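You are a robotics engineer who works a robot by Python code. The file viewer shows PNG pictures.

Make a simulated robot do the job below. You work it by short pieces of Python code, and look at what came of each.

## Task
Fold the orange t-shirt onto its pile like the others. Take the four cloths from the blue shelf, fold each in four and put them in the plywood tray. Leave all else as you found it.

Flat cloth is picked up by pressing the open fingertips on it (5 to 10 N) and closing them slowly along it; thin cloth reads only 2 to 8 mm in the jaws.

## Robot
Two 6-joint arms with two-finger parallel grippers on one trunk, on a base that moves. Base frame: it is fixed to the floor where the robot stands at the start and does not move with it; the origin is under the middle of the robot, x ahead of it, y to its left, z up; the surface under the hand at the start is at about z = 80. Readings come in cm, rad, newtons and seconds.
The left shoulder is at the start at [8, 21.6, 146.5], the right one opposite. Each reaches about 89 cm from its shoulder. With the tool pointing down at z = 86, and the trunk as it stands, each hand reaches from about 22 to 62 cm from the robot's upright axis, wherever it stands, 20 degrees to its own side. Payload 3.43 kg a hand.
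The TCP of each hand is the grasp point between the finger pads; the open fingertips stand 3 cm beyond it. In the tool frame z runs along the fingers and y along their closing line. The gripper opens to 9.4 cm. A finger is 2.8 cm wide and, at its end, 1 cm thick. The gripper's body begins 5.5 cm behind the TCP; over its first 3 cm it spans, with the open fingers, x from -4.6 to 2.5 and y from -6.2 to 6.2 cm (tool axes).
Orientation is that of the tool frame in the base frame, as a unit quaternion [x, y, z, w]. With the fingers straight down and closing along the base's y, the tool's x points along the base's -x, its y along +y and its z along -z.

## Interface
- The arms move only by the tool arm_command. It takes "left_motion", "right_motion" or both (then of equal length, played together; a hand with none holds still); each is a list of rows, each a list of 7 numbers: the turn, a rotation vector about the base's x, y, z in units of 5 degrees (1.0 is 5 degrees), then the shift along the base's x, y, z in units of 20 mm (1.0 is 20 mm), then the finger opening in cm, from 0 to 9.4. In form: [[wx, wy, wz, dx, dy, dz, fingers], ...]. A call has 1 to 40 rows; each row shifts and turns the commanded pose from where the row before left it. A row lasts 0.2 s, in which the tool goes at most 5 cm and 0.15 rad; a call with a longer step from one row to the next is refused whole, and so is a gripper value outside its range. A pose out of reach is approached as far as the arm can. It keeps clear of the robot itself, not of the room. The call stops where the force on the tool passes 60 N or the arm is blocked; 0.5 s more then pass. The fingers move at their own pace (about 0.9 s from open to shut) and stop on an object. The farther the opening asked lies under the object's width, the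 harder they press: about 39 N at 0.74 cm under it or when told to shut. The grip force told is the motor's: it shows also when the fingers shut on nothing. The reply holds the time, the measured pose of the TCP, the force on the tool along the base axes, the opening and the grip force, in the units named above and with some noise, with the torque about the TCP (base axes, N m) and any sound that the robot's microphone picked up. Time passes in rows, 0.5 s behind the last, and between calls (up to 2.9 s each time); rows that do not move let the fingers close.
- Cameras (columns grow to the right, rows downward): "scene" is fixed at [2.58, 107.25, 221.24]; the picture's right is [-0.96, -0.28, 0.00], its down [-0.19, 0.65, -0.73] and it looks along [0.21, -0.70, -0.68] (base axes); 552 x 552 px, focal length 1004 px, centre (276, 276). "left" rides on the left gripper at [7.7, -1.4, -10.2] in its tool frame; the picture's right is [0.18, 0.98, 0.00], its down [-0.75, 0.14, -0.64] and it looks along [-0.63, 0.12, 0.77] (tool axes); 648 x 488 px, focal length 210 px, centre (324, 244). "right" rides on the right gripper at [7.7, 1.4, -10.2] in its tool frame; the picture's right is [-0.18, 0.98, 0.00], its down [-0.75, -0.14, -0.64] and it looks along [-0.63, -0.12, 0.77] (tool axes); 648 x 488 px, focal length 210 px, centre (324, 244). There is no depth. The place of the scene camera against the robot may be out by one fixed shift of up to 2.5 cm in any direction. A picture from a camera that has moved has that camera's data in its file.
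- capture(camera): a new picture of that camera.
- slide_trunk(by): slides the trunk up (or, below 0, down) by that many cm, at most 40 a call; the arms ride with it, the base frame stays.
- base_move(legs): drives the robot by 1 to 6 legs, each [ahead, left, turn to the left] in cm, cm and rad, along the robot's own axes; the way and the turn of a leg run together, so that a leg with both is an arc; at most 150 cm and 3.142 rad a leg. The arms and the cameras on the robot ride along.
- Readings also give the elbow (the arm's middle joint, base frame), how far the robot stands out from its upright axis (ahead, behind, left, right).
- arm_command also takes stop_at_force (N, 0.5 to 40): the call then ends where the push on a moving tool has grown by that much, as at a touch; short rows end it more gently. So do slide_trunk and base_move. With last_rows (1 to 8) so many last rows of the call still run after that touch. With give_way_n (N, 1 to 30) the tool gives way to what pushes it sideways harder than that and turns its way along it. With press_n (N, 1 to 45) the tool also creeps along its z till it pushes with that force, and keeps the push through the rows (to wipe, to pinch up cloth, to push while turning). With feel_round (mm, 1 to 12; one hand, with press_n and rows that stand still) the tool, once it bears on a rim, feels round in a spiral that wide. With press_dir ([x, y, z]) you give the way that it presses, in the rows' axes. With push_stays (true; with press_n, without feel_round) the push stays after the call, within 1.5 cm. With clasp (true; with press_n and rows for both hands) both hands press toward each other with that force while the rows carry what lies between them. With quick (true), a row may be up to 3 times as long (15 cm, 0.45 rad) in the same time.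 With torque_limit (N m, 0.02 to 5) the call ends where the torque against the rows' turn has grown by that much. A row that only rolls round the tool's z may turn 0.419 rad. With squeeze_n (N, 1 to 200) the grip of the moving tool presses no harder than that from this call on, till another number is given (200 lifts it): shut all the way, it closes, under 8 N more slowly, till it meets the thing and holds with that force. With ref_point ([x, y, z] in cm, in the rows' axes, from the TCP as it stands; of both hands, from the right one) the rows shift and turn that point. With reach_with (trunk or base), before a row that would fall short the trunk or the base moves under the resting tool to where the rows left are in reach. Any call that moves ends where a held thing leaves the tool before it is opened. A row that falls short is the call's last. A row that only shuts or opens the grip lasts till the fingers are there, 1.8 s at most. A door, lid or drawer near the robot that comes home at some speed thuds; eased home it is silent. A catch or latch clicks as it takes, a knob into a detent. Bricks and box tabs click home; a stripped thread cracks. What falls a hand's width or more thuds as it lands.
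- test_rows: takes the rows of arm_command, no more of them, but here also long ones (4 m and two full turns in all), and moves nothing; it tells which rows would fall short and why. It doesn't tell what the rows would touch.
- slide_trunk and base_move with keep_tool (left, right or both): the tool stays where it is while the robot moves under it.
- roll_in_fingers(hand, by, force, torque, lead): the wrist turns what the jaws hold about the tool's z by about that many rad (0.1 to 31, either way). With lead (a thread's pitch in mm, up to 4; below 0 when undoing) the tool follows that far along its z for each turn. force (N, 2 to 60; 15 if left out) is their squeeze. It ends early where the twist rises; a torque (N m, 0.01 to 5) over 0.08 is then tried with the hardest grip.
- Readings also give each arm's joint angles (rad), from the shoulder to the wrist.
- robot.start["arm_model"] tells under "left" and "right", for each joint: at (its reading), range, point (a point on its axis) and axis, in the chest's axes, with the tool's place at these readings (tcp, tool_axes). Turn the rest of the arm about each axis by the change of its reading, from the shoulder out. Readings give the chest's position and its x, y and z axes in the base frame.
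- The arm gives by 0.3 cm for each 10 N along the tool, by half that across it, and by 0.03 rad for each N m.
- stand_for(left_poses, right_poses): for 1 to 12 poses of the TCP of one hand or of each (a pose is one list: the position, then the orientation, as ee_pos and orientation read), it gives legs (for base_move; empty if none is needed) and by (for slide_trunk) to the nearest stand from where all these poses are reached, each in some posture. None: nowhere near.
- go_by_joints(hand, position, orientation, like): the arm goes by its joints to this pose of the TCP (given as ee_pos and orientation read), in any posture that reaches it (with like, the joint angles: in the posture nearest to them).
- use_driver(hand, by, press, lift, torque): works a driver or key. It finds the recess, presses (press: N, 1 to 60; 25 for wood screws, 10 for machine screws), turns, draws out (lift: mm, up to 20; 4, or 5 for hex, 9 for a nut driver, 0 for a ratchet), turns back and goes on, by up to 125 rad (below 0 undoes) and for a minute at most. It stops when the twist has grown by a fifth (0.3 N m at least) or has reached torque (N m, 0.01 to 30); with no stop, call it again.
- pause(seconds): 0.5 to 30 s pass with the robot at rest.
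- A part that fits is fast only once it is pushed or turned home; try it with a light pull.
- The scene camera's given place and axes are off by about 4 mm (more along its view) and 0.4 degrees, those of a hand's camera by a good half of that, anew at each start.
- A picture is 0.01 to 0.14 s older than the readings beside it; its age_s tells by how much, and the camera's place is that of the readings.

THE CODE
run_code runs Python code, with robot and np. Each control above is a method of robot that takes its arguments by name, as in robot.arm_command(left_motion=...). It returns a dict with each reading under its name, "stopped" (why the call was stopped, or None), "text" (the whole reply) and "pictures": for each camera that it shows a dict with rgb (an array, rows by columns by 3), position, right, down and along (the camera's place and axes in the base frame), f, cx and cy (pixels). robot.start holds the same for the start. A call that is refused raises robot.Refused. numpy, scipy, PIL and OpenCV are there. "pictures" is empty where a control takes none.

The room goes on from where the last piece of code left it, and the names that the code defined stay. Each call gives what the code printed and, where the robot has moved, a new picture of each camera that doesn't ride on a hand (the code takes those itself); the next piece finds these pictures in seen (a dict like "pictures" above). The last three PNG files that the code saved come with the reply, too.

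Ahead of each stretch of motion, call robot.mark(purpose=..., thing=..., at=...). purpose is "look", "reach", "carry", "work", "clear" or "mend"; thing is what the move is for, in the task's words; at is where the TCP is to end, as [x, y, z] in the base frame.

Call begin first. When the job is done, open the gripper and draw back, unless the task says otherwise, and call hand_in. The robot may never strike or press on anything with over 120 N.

Request:
begin()

```text
The code runs in /workdir/runs/start0.
t: 0.0
left_ee_pos: [31.69, 3.7, 99.87]
left_orientation: [0.001, 1.0, -0.001, 0.002]
left_ft_force: [0.0, 0.0, 0.0]
left_wrist_torque: [0.0, 0.0, 0.0]
left_finger_gap: 9.39
left_grip_force: 0.1
left_joint angles: [-0.648, -0.12, 0.0, 2.136, -0.002, -2.011, 0.646]
left_elbow: [7.4, 22.0, 110.1]
right_ee_pos: [32.01, -22.23, 99.99]
right_orientation: [0.0, 1.0, 0.001, 0.001]
right_ft_force: [0.0, 0.0, 0.0]
right_wrist_torque: [0.0, 0.0, 0.0]
right_finger_gap: 9.39
right_grip_force: 0.0
right_joint angles: [0.03, -0.279, 0.0, 2.279, 0.002, -1.998, -0.028]
right_elbow: [1.6, -21.4, 110.7]
trunk travel left (down, up): [-79.7, 4.3]
robot x, y, heading: [-0.25, 0.03, -0.004]
stands out: [37.0, 33.0, 31.0, 30.0]
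chest position: [0.02, 0.0, 146.51]
chest axes: [[1.0, 0.0, -0.0001], [0.0, 1.0, 0.0], [0.0001, 0.0, 1.0]]
at 0 s; pictures: scene
```

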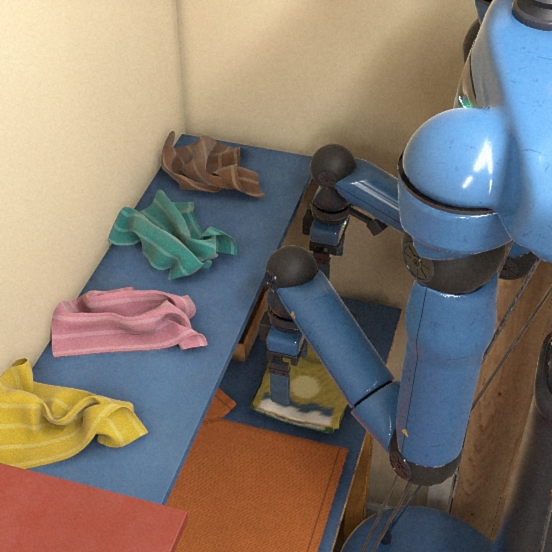

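```python
from PIL import Image
print(robot.start.keys())
for k,v in robot.start.items():
    if k not in('pictures',): print(k, v)
def save(p,name,scale=1):
    im=Image.fromarray(p['rgb'])
    if scale!=1: im=im.resize((int(im.width*scale),int(im.height*scale)),Image.LANCZOS)
    im.save(name)
def cap(c):
    r=robot.capture(camera=c)
    return r['pictures'][c]
P={}
for c in ['scene','left','right']:
    P[c]=cap(c); save(P[c],c+'.png',2)
    print({k:v for k,v in P[c].items() if k!='rgb'})
```

```text
dict_keys(['stopped', 'text', 't', 'left_ee_pos', 'left_orientation', 'left_ft_force', 'left_wrist_torque', 'left_finger_gap', 'left_grip_force', 'left_joint angles', 'left_elbow', 'right_ee_pos', 'right_orientation', 'right_ft_force', 'right_wrist_torque', 'right_finger_gap', 'right_grip_force', 'right_joint angles', 'right_elbow', 'trunk travel left (down, up)', 'robot x, y, heading', 'stands out', 'chest position', 'chest axes', 'pictures', 'arm_model'])
stopped None
text t: 0.0
left_ee_pos: [31.69, 3.7, 99.87]
left_orientation: [0.001, 1.0, -0.001, 0.002]
left_ft_force: [0.0, 0.0, 0.0]
left_wrist_torque: [0.0, 0.0, 0.0]
left_finger_gap: 9.39
left_grip_force: 0.1
left_joint angles: [-0.648, -0.12, 0.0, 2.136, -0.002, -2.011, 0.646]
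left_elbow: [7.4, 22.0, 110.1]
right_ee_pos: [32.01, -22.23, 99.99]
right_orientation: [0.0, 1.0, 0.001, 0.001]
right_ft_force: [0.0, 0.0, 0.0]
right_wrist_torque: [0.0, 0.0, 0.0]
right_finger_gap: 9.39
right_grip_force: 0.0
right_joint angles: [0.03, -0.279, 0.0, 2.279, 0.002, -1.998, -0.028]
right_elbow: [1.6, -21.4, 110.7]
trunk travel left (down, up): [-79.7, 4.3]
robot x, y, heading: [-0.25, 0.03, -0.004]
stands out: [37.0, 33.0, 31.0, 30.0]
chest position: [0.02, 0.0, 146.51]
chest axes: [[1.0, 0.0, -0.0001], [0.0, 1.0, 0.0], [0.0001, 0.0, 1.0]]
t 0.0
left_ee_pos [31.69, 3.7, 99.87]
left_orientation [0.001, 1.0, -0.001, 0.002]
left_ft_force [0.0, 0.0, 0.0]
left_wrist_torque [0.0, 0.0, 0.0]
left_finger_gap 9.39
left_grip_force 0.1
left_joint angles [-0.648, -0.12, 0.0, 2.136, -0.002, -2.011, 0.646]
left_elbow [7.4, 22.0, 110.1]
right_ee_pos [32.01, -22.23, 99.99]
right_orientation [0.0, 1.0, 0.001, 0.001]
right_ft_force [0.0, 0.0, 0.0]
right_wrist_torque [0.0, 0.0, 0.0]
right_finger_gap 9.39
right_grip_force 0.0
right_joint angles [0.03, -0.279, 0.0, 2.279, 0.002, -1.998, -0.028]
right_elbow [1.6, -21.4, 110.7]
trunk travel left (down, up) [-79.7, 4.3]
robot x, y, heading [-0.25, 0.03, -0.004]
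stands out [37.0, 33.0, 31.0, 30.0]
chest position [0.02, 0.0, 146.51]
chest axes [[1.0, 0.0, -0.0001], [0.0, 1.0, 0.0], [0.0001, 0.0, 1.0]]
arm_model {'left': {'at': [-0.64699, -0.12078, 0.0, 2.13558, -0.00105, -2.01027, 0.64507], 'range': [[-1.8675, 1.8675], [-1.15192, 2.16421], [0.0, 0.0], [0.03491, 2.56563], [-2.86234, 2.86234], [-2.00713, 2.00713], [-3.00197, 3.00197]], 'point': [[7.98, 21.57, 10.21], [7.98, 21.57, 0.02], [6.94, 22.36, -10.77], [7.43, 21.99, -36.4], [16.02, 15.5, -35.38], [31.58, 3.74, -26.11], [31.61, 3.73, -33.11]], 'axis': [[-0.0001, 0.0, 1.0], [-0.6027, -0.7979, 0.0], [0.0, 0.0, 0.0], [-0.6027, -0.7979, 0.0], [-0.7206, 0.5443, -0.4296], [-0.6023, -0.7982, -0.001], [-0.0043, 0.0019, 1.0]], 'slides': [False, False, False, False, False, False, False], 'tcp': [31.67, 3.7, -46.6], 'tool_axes': [[-1.0, 0.0013, -0.0043], [0.0013, 1.0, -0.0019], [0.0043, -0.0019, -1.0]]}, 'right': {'at': [0.0288, -0.2796, 0.0, 2.2794, 0.00157, -1.99805, -0.02775], 'range': [[-1.8675, 1.8675], [-1.15192, 2.16421], [0.0, 0.0], [0.03491, 2.56563], [-2.86234, 2.86234], [-2.00713, 2.00713], [-3.00197, 3.00197]], 'point': [[7.98, -21.56, 10.21], [7.98, -21.56, 0.02], [4.99, -21.47, -10.43], [1.54, -21.37, -35.84], [12.32, -21.69, -34.97], [31.95, -22.25, -25.99], [31.96, -22.24, -32.99]], 'axis': [[0.0001, 0.0, -1.0], [-0.0289, -0.9996, 0.0], [0.0, 0.0, 0.0], [-0.0289, -0.9996, 0.0], [0.909, -0.0262, 0.416], [-0.0282, -0.9996, -0.0013], [0.0018, 0.0013, -1.0]], 'slides': [False, False, False, False, False, False, False], 'tcp': [31.99, -22.23, -46.49], 'tool_axes': [[-1.0, 0.0005, -0.0018], [0.0005, 1.0, 0.0013], [0.0018, 0.0013, -1.0]]}}
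{'position': array([  2.58, 107.25, 221.24]), 'right': array([-0.9586, -0.2847,  0.    ]), 'down': array([-0.1938,  0.6526, -0.7325]), 'along': array([ 0.2086, -0.7022, -0.6807]), 'f': 1004.4, 'cx': 276.0, 'cy': 276.0, 'age_s': 0.031}
{'position': array([ 24.01,   2.32, 110.03]), 'right': array([-0.1846,  0.9829, -0.0035]), 'down': array([0.7523, 0.1436, 0.6429]), 'along': array([ 0.6324,  0.116 , -0.7659]), 'f': 209.7, 'cx': 324.0, 'cy': 244.0, 'age_s': 0.027}
{'position': array([ 24.31, -20.81, 110.15]), 'right': array([0.1831, 0.9831, 0.    ]), 'down': array([ 0.7542, -0.1405,  0.6415]), 'along': array([ 0.6307, -0.1174, -0.7672]), 'f': 209.7, 'cx': 324.0, 'cy': 244.0, 'age_s': 0.037}
at 0 s; pictures: scene.png, left.png, right.png
```

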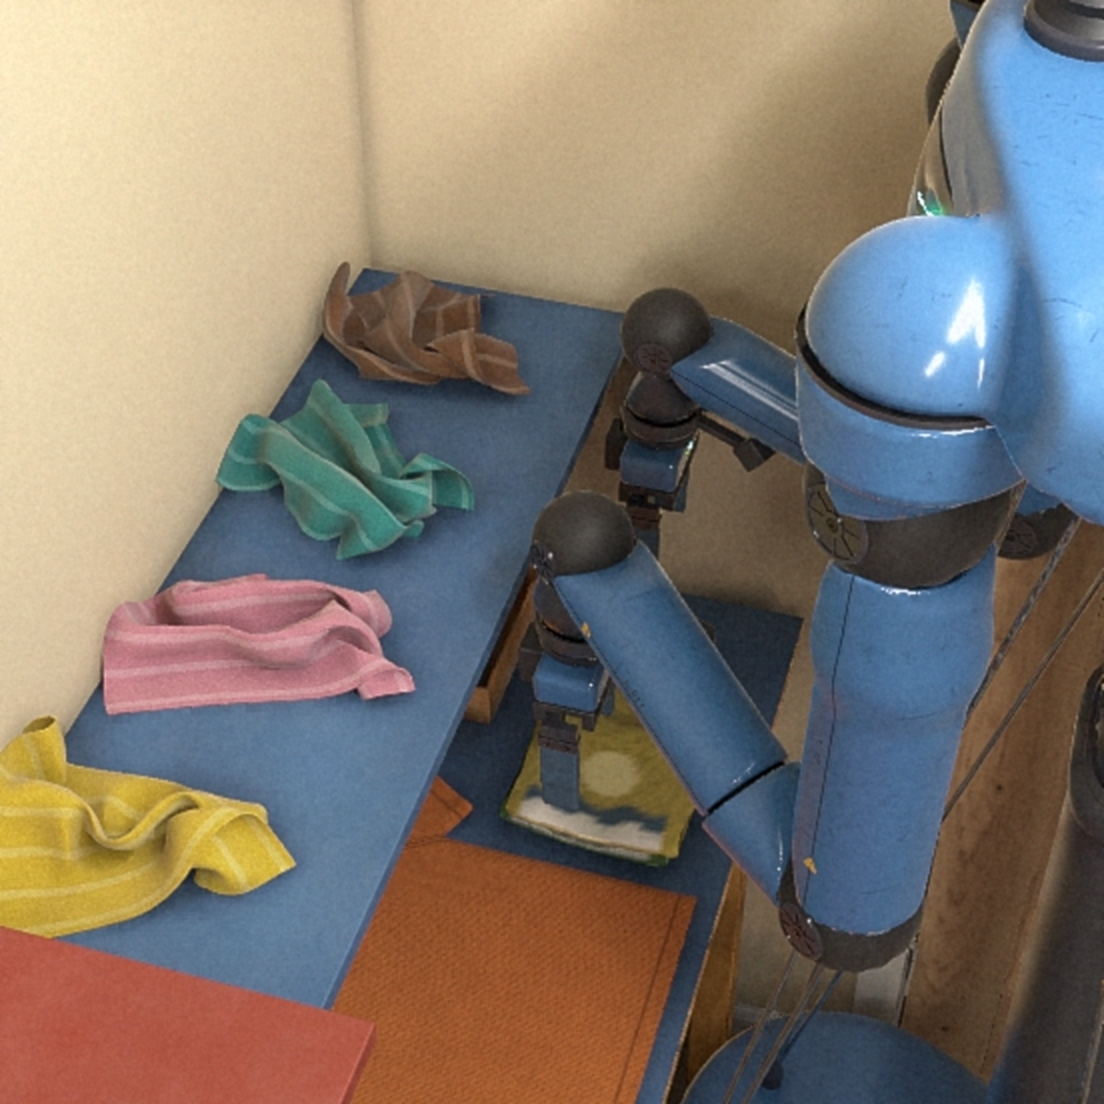

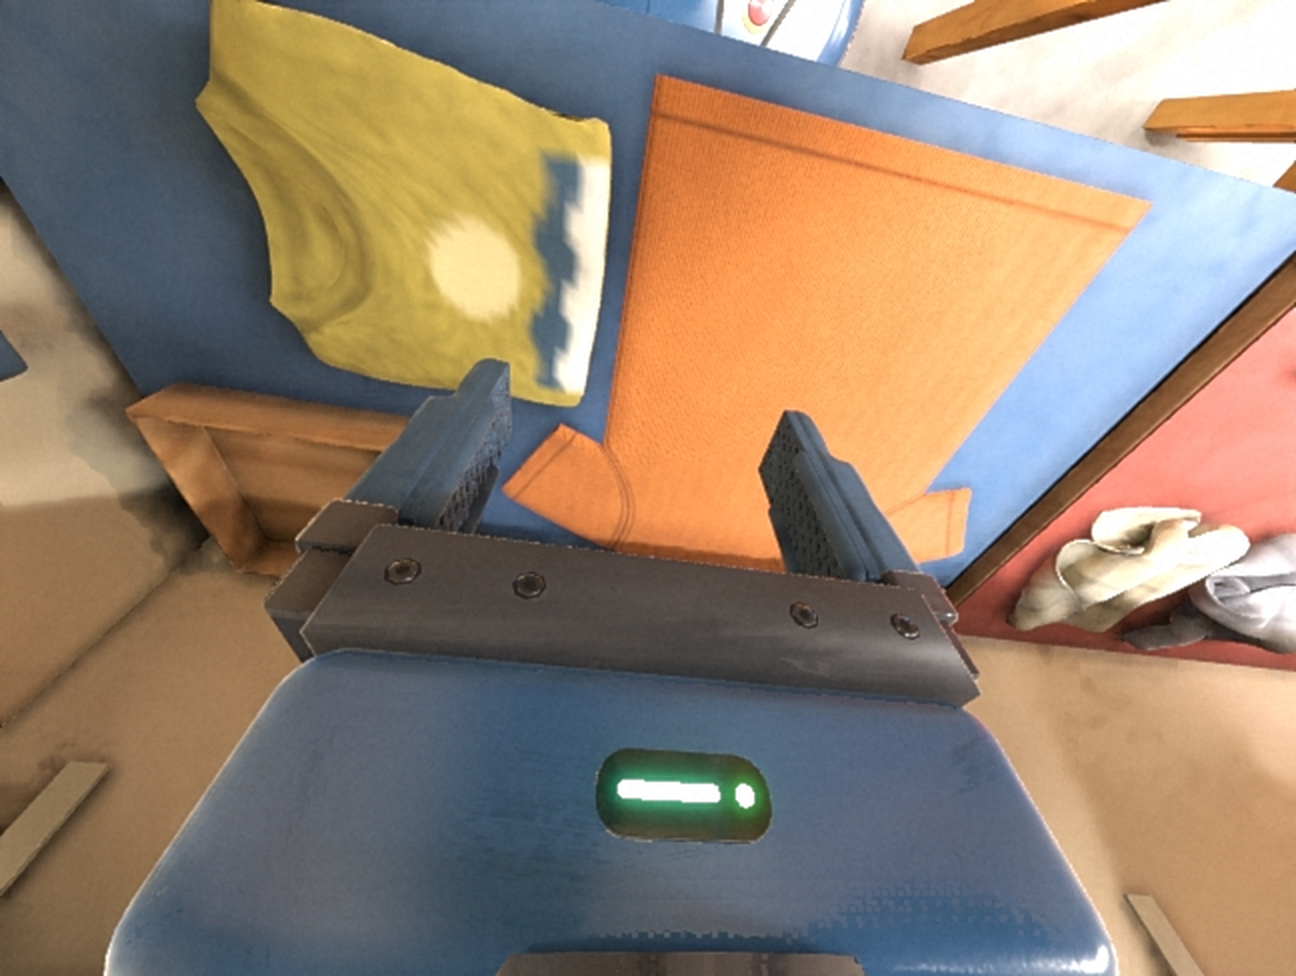

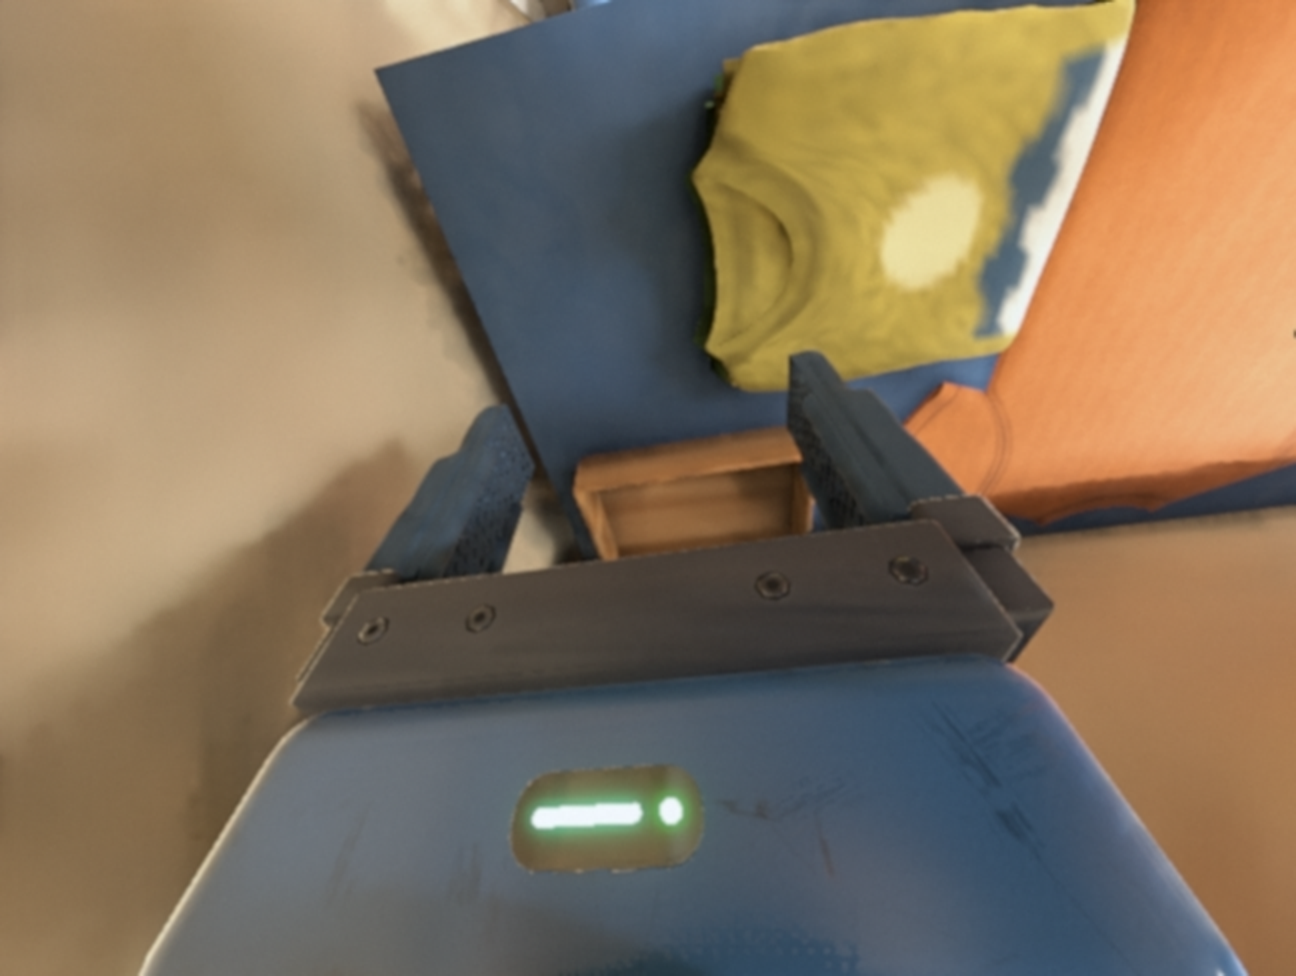

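```python
import cv2
from PIL import ImageDraw
from scipy.spatial.transform import Rotation as R
def ray(p,u,v):
    d=p['along']+p['right']*(u-p['cx'])/p['f']+p['down']*(v-p['cy'])/p['f']
    return d/np.linalg.norm(d)
def onz(p,u,v,z):
    d=ray(p,u,v); t=(z-p['position'][2])/d[2]; return p['position']+t*d
def proj(p,X):
    X=np.asarray(X,float)-p['position']
    a=X@p['along']
    return np.stack([p['cx']+p['f']*(X@p['right'])/a, p['cy']+p['f']*(X@p['down'])/a],-1)
def tri(obs):
    A=np.zeros((3,3));b=np.zeros(3)
    for p,u,v in obs:
        d=ray(p,u,v);M=np.eye(3)-np.outer(d,d);A+=M;b+=M@p['position']
    X=np.linalg.solve(A,b)
    return X,[np.round(proj(p,X)-[u,v],1) for p,u,v in obs]
def ortho(p,z,xr,yr,s=10,name=None,grid=10):
    # picture: up = +x, left = +y
    xs=np.arange(xr[1],xr[0],-1/s); ys=np.arange(yr[1],yr[0],-1/s)
    Y,X=np.meshgrid(ys,xs)
    W=np.stack([X,Y,np.full_like(X,z)],-1)
    uv=proj(p,W).astype(np.float32)
    a=(W-p['position'])@p['along']
    uv[a<=0]=-10
    im=cv2.remap(p['rgb'],uv[...,0],uv[...,1],cv2.INTER_CUBIC)
    im=Image.fromarray(im)
    if grid:
        d=ImageDraw.Draw(im,'RGBA')
        for x in range(int(np.ceil(xr[0]/grid)*grid),int(xr[1])+1,grid):
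            r=(xr[1]-x)*s; d.line([(0,r),(im.width,r)],fill=(255,255,255,90)); d.text((2,r+1),str(x),fill=(0,0,0,255))
        for y in range(int(np.ceil(yr[0]/grid)*grid),int(yr[1])+1,grid):
            c=(yr[1]-y)*s; d.line([(c,0),(c,im.height)],fill=(255,255,255,90)); d.text((c+2,2),str(y),fill=(0,0,0,255))
    if name: im.save(name)
    return im
ortho(P['left'],80,(0,100),(-70,80),8,'a.png')
ortho(P['right'],80,(0,100),(-70,80),8,'b.png')
ortho(P['scene'],80,(0,100),(-70,80),8,'c.png')
```

```text
at 0 s; pictures: a.png, b.png, c.png
```

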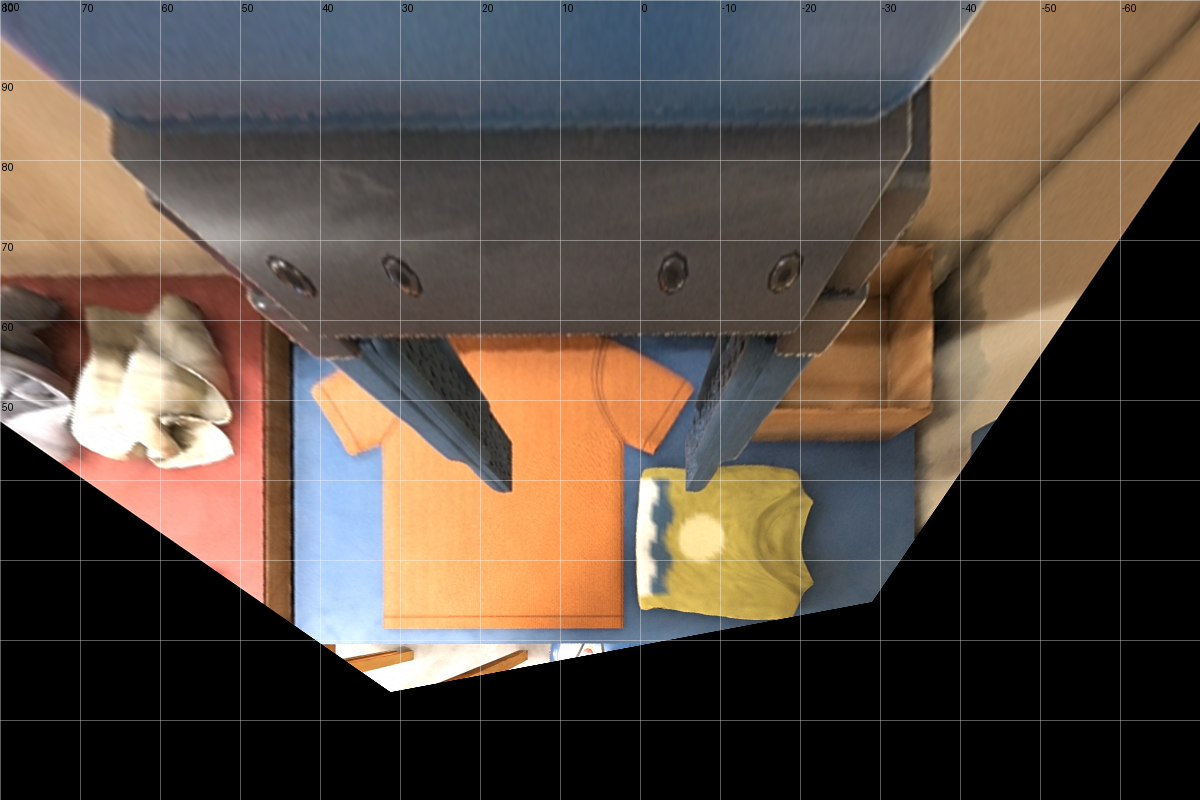

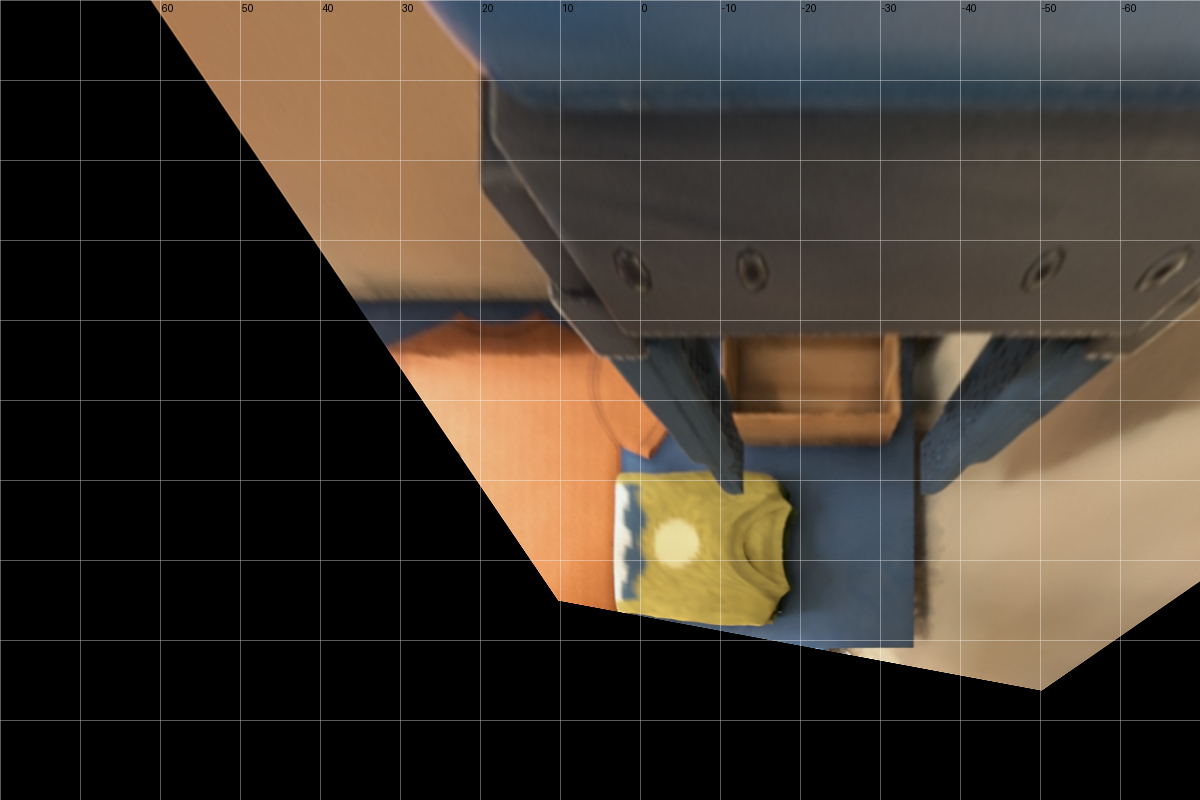

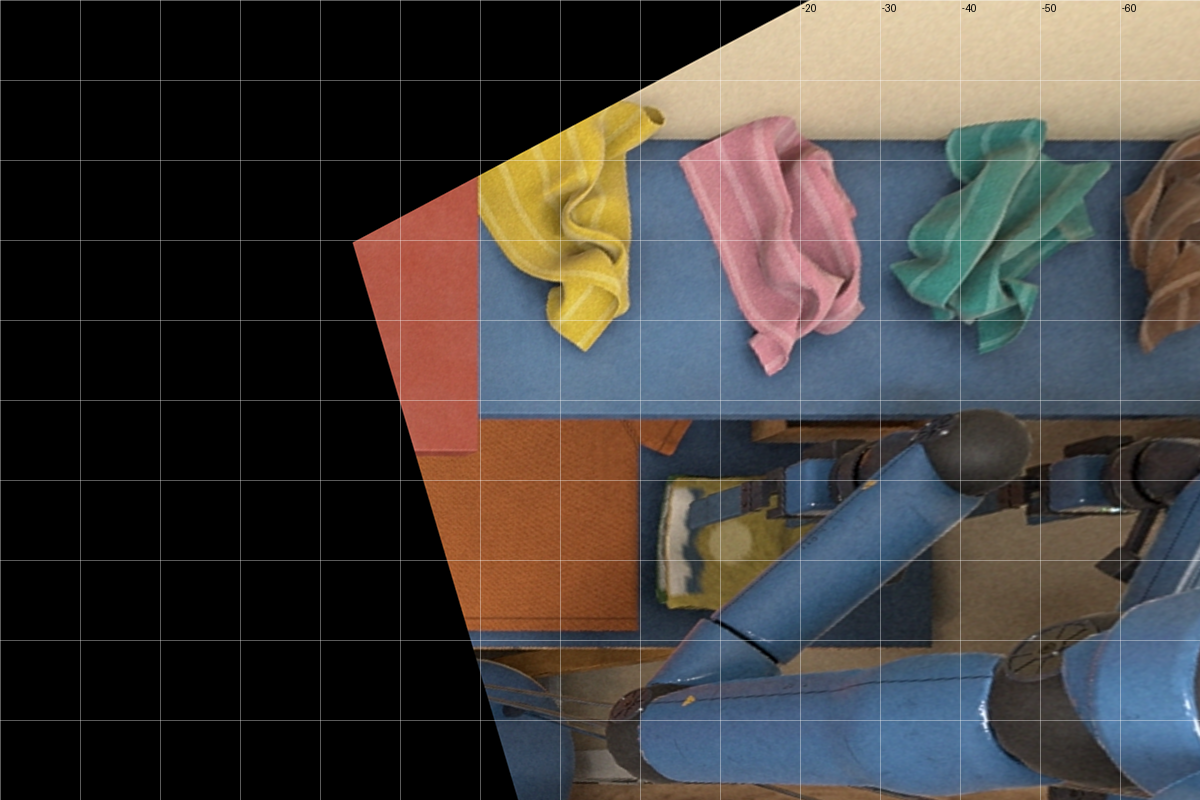

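```python
def avgcap(c,n=8):
    ps=[cap(c) for _ in range(n)]
    p=dict(ps[0]); p['rgb']=np.mean([q['rgb'].astype(float) for q in ps],0).round().astype(np.uint8)
    for k in ['position','right','down','along']: p[k]=np.mean([q[k] for q in ps],0)
    return p
for c in ['scene','left','right']: P[c]=avgcap(c)
def crop(p,box,s,name,step=10):
    im=Image.fromarray(p['rgb']).crop(box); im=im.resize((im.width*s,im.height*s),Image.BICUBIC)
    d=ImageDraw.Draw(im,'RGBA')
    if step:
        for u in range((box[0]//step+1)*step,box[2],step):
            d.line([((u-box[0]+.5)*s,0),((u-box[0]+.5)*s,6)],fill=(255,0,0,255)); 
            if u%(2*step)==0: d.text(((u-box[0])*s-6,8),str(u),fill=(255,0,0,255))
        for v in range((box[1]//step+1)*step,box[3],step):
            d.line([(0,(v-box[1]+.5)*s),(6,(v-box[1]+.5)*s)],fill=(255,0,0,255)); 
            if v%(2*step)==0: d.text((8,(v-box[1])*s-4),str(v),fill=(255,0,0,255))
    im.save(name); return im
crop(P['scene'],(90,110,420,330),4,'a.png')
crop(P['scene'],(130,290,420,552),4,'b.png')
crop(P['right'],(270,0,648,290),3,'c.png')
print(robot.pause.__doc__)
```

```text
None
at 0 s; pictures: a.png, b.png, c.png
```

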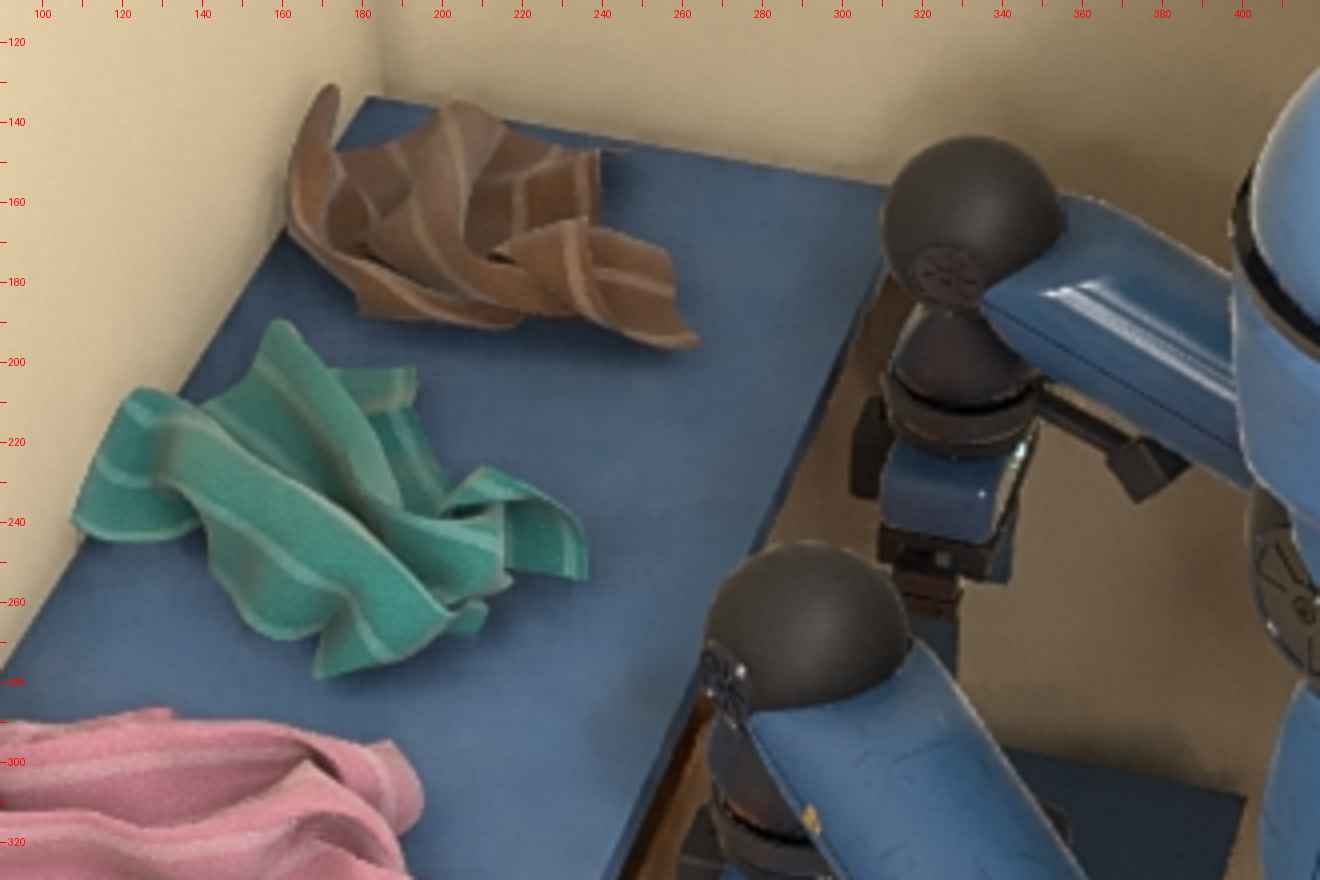

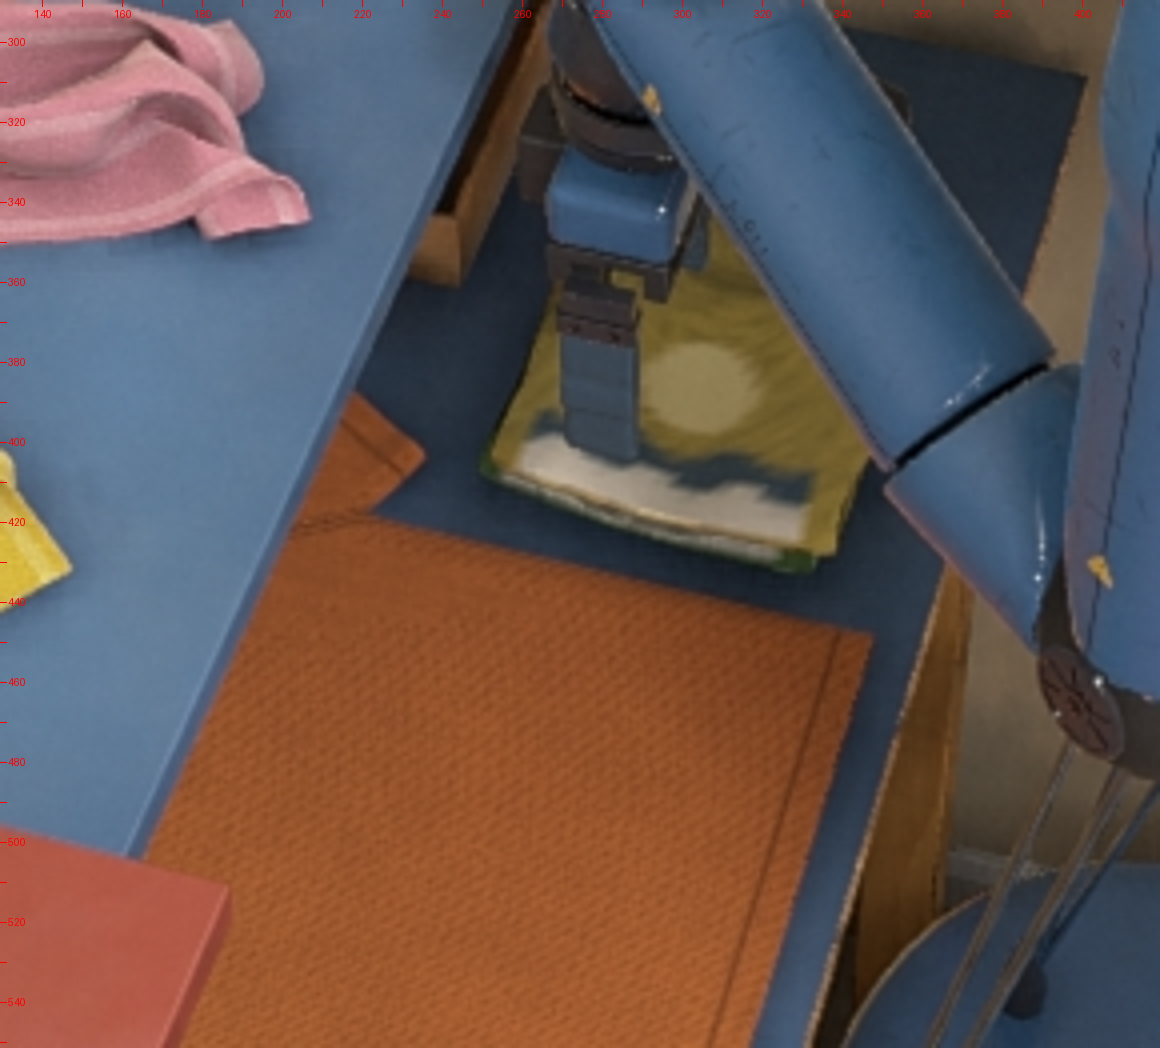

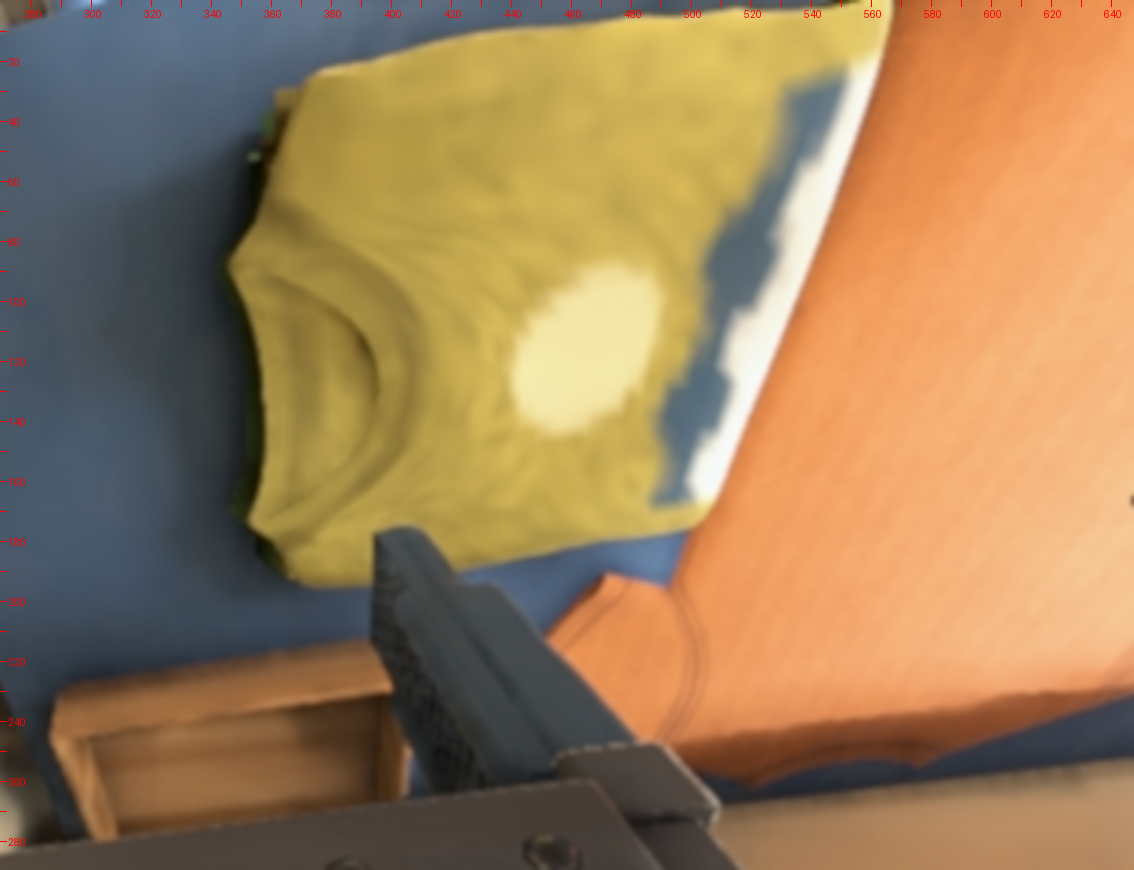

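```python
from scipy.optimize import least_squares
crop(P['left'],(230,20,420,300),5,'a.png')
crop(P['left'],(40,170,330,310),5,'b.png')
L,Rr,S=P['left'],P['right'],P['scene']
print('sleeve corner',tri([(L,280,212),(Rr,471.5,190.5)]))
print('armpit',tri([(L,302,222),(Rr,493,196)]))
print('collar1',tri([(L,97.5,50),(Rr,344.5,88)]))
print('collar2',tri([(L,135.5,151),(Rr,351.5,173)]))
print('sun',tri([(L,237,133),(Rr,464,116)]))
print('tray corner top',tri([(L,63,205),(Rr,286,244)]))
print('tray corner bot',tri([(L,86,191),(Rr,289.5,229)]))
pts=[([31.6,3.74,120.4],(291.5,269.5)),([31.97,-22.25,120.52],(332.5,166)),
 (onz(L,328.5,37.5,80.2),(347.5,447.5)),(onz(L,280,212,80.2),(235.5,403.5)),(onz(Rr,188,35,80),(400.5,308.5)),(onz(L,302,222,80.2),(222.5,417.5))]
def adj(p,x):
    q=dict(p); q['position']=p['position']+x[:3]; r=R.from_rotvec(x[3:6])
    for k in ['right','down','along']: q[k]=r.apply(p[k])
    return q
def res(x):
    q=adj(S,x); return np.r_[np.concatenate([proj(q,X)-uv for X,uv in pts])/1.0, x[:3]/1.5, x[3:]/0.005]
sol=least_squares(res,np.zeros(6)); print(sol.x, res(sol.x).round(1))
SX=sol.x; S2=adj(S,SX)
for X,uv in pts: print(np.round(X,1))
for z in [110,112,114,116,118]:
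    print(z,[np.round(onz(S2,u,v,z),1) for u,v in [(182,133.5),(310,156),(90,276),(160,503),(256,290),(186,511),(130,497)]])
```

```text
sleeve corner (array([42.51695057, -1.46860517, 80.79822085]), [array([ 0.1, -1.7]), array([0.2, 1.9])])
armpit (array([44.17307387,  2.23866717, 80.44456358]), [array([ 0.1, -0.9]), array([0.1, 1. ])])
collar1 (array([ 26.45016285, -18.99812257,  83.20188963]), [array([-1.3, -3.5]), array([0.4, 2.9])])
collar2 (array([ 35.71801645, -19.15187653,  82.85964286]), [array([-0.4, -2.7]), array([0.4, 2.4])])
sun (array([31.22642558, -6.46504952, 83.60783156]), [array([-0.1, -2. ]), array([-0.1,  2.2])])
tray corner top (array([ 44.96112241, -30.91247082,  84.05916494]), [array([ 0.1, -1.9]), array([0.3, 1.6])])
tray corner bot (array([ 44.56088452, -30.67089973,  80.46209777]), [array([-0.1, -1.6]), array([0.3, 1.4])])
[ 5.99079812e-01  1.06692177e+00 -1.33982919e+00  2.87556290e-04
 -8.05940370e-04 -2.95320226e-03] [ 0.2  0.5 -0.2  0.5 -0.1 -0.8 -0.3 -0.3  1.4  0.  -0.9  0.   0.4  0.7
 -0.9  0.1 -0.2 -0.6]
[ 31.6   3.7 120.4]
[ 32.  -22.2 120.5]
[21.6  2.2 80.2]
[43.2 -1.6 80.2]
[ 19.2 -34.   80. ]
[44.5  2.2 80.2]
110 [array([ 64.9, -38.2, 110. ]), array([ 39.8, -38.1, 110. ]), array([ 65.3,   3.3, 110. ]), array([ 38.9,  40.5, 110. ]), array([ 38.7,  -1.1, 110. ]), array([ 35.2,  40.7, 110. ]), array([ 42.9,  40.7, 110. ])]
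112 [array([ 63.8, -35.5, 112. ]), array([ 39.1, -35.4, 112. ]), array([ 64.2,   5.2, 112. ]), array([ 38.2,  41.7, 112. ]), array([ 38.1,   0.9, 112. ]), array([ 34.6,  41.9, 112. ]), array([ 42.2,  41.9, 112. ])]
114 [array([ 62.7, -32.9, 114. ]), array([ 38.4, -32.7, 114. ]), array([ 63. ,   7.1, 114. ]), array([ 37.6,  42.9, 114. ]), array([ 37.4,   2.9, 114. ]), array([ 34. ,  43.1, 114. ]), array([ 41.5,  43.2, 114. ])]
116 [array([ 61.5, -30.2, 116. ]), array([ 37.8, -30.1, 116. ]), array([ 61.9,   9. , 116. ]), array([ 36.9,  44.2, 116. ]), array([ 36.8,   4.9, 116. ]), array([ 33.5,  44.4, 116. ]), array([ 40.8,  44.4, 116. ])]
118 [array([ 60.4, -27.5, 118. ]), array([ 37.1, -27.4, 118. ]), array([ 60.8,  10.9, 118. ]), array([ 36.3,  45.4, 118. ]), array([ 36.1,   6.9, 118. ]), array([ 32.9,  45.6, 118. ]), array([ 40. ,  45.6, 118. ])]
at 0 s; pictures: a.png, b.png
```

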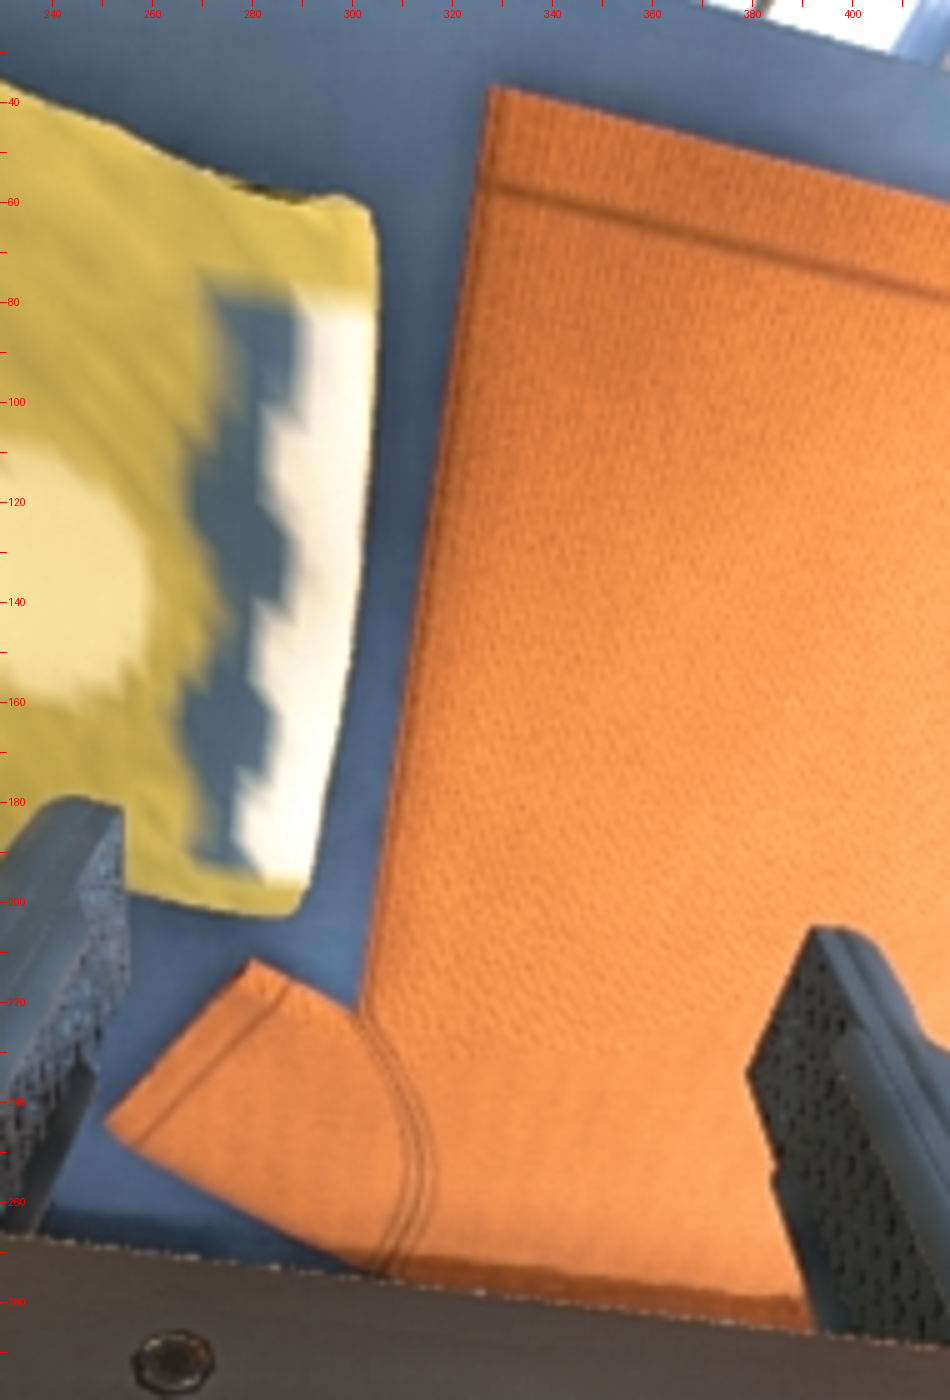

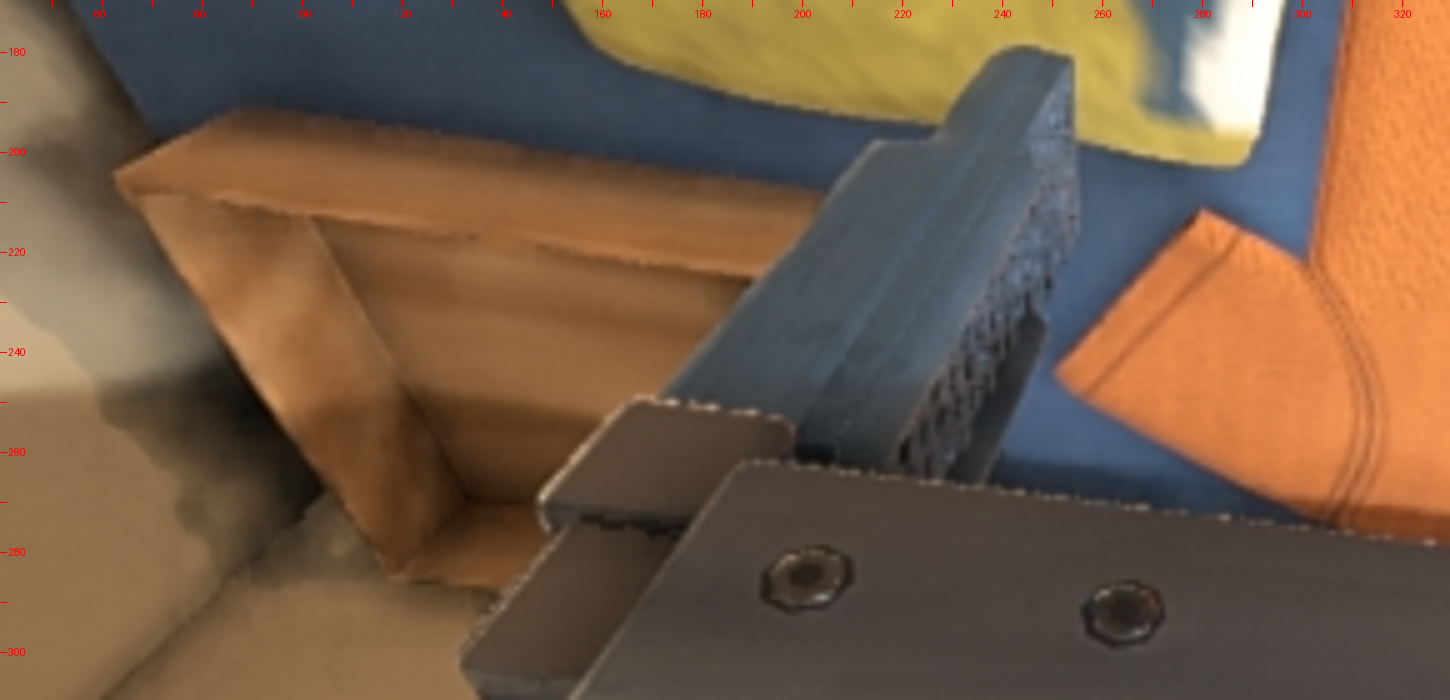

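```python
ortho(S2,114.3,(33,68),(-38,46),18,'a.png',grid=5)
ortho(L,80.2,(17,66),(-38,48),16,'b.png',grid=5)
ortho(Rr,80.2,(17,66),(-38,48),16,'c.png',grid=5)
for n,p,u,v,z in [('tray far right top',L,118,285,84.2),('tray near right top',L,63,205,84.2),('tray near left bot',S2,244,360.5,80),('tray near left top',S2,244,343,84.2),('tray near right bot',Rr,289.5,229,80),('tray near right top',Rr,286,244,84.2)]:
    print(n,onz(p,u,v,z).round(1))
```

```text
tray far right top [ 63.  -31.   84.2]
tray near right top [ 45.2 -30.9  84.2]
tray near left bot [ 44.9 -12.   80. ]
tray near left top [ 45.  -12.6  84.2]
tray near right bot [ 44.6 -30.8  80. ]
tray near right top [ 44.5 -30.8  84.2]
at 0 s; pictures: a.png, b.png, c.png
```

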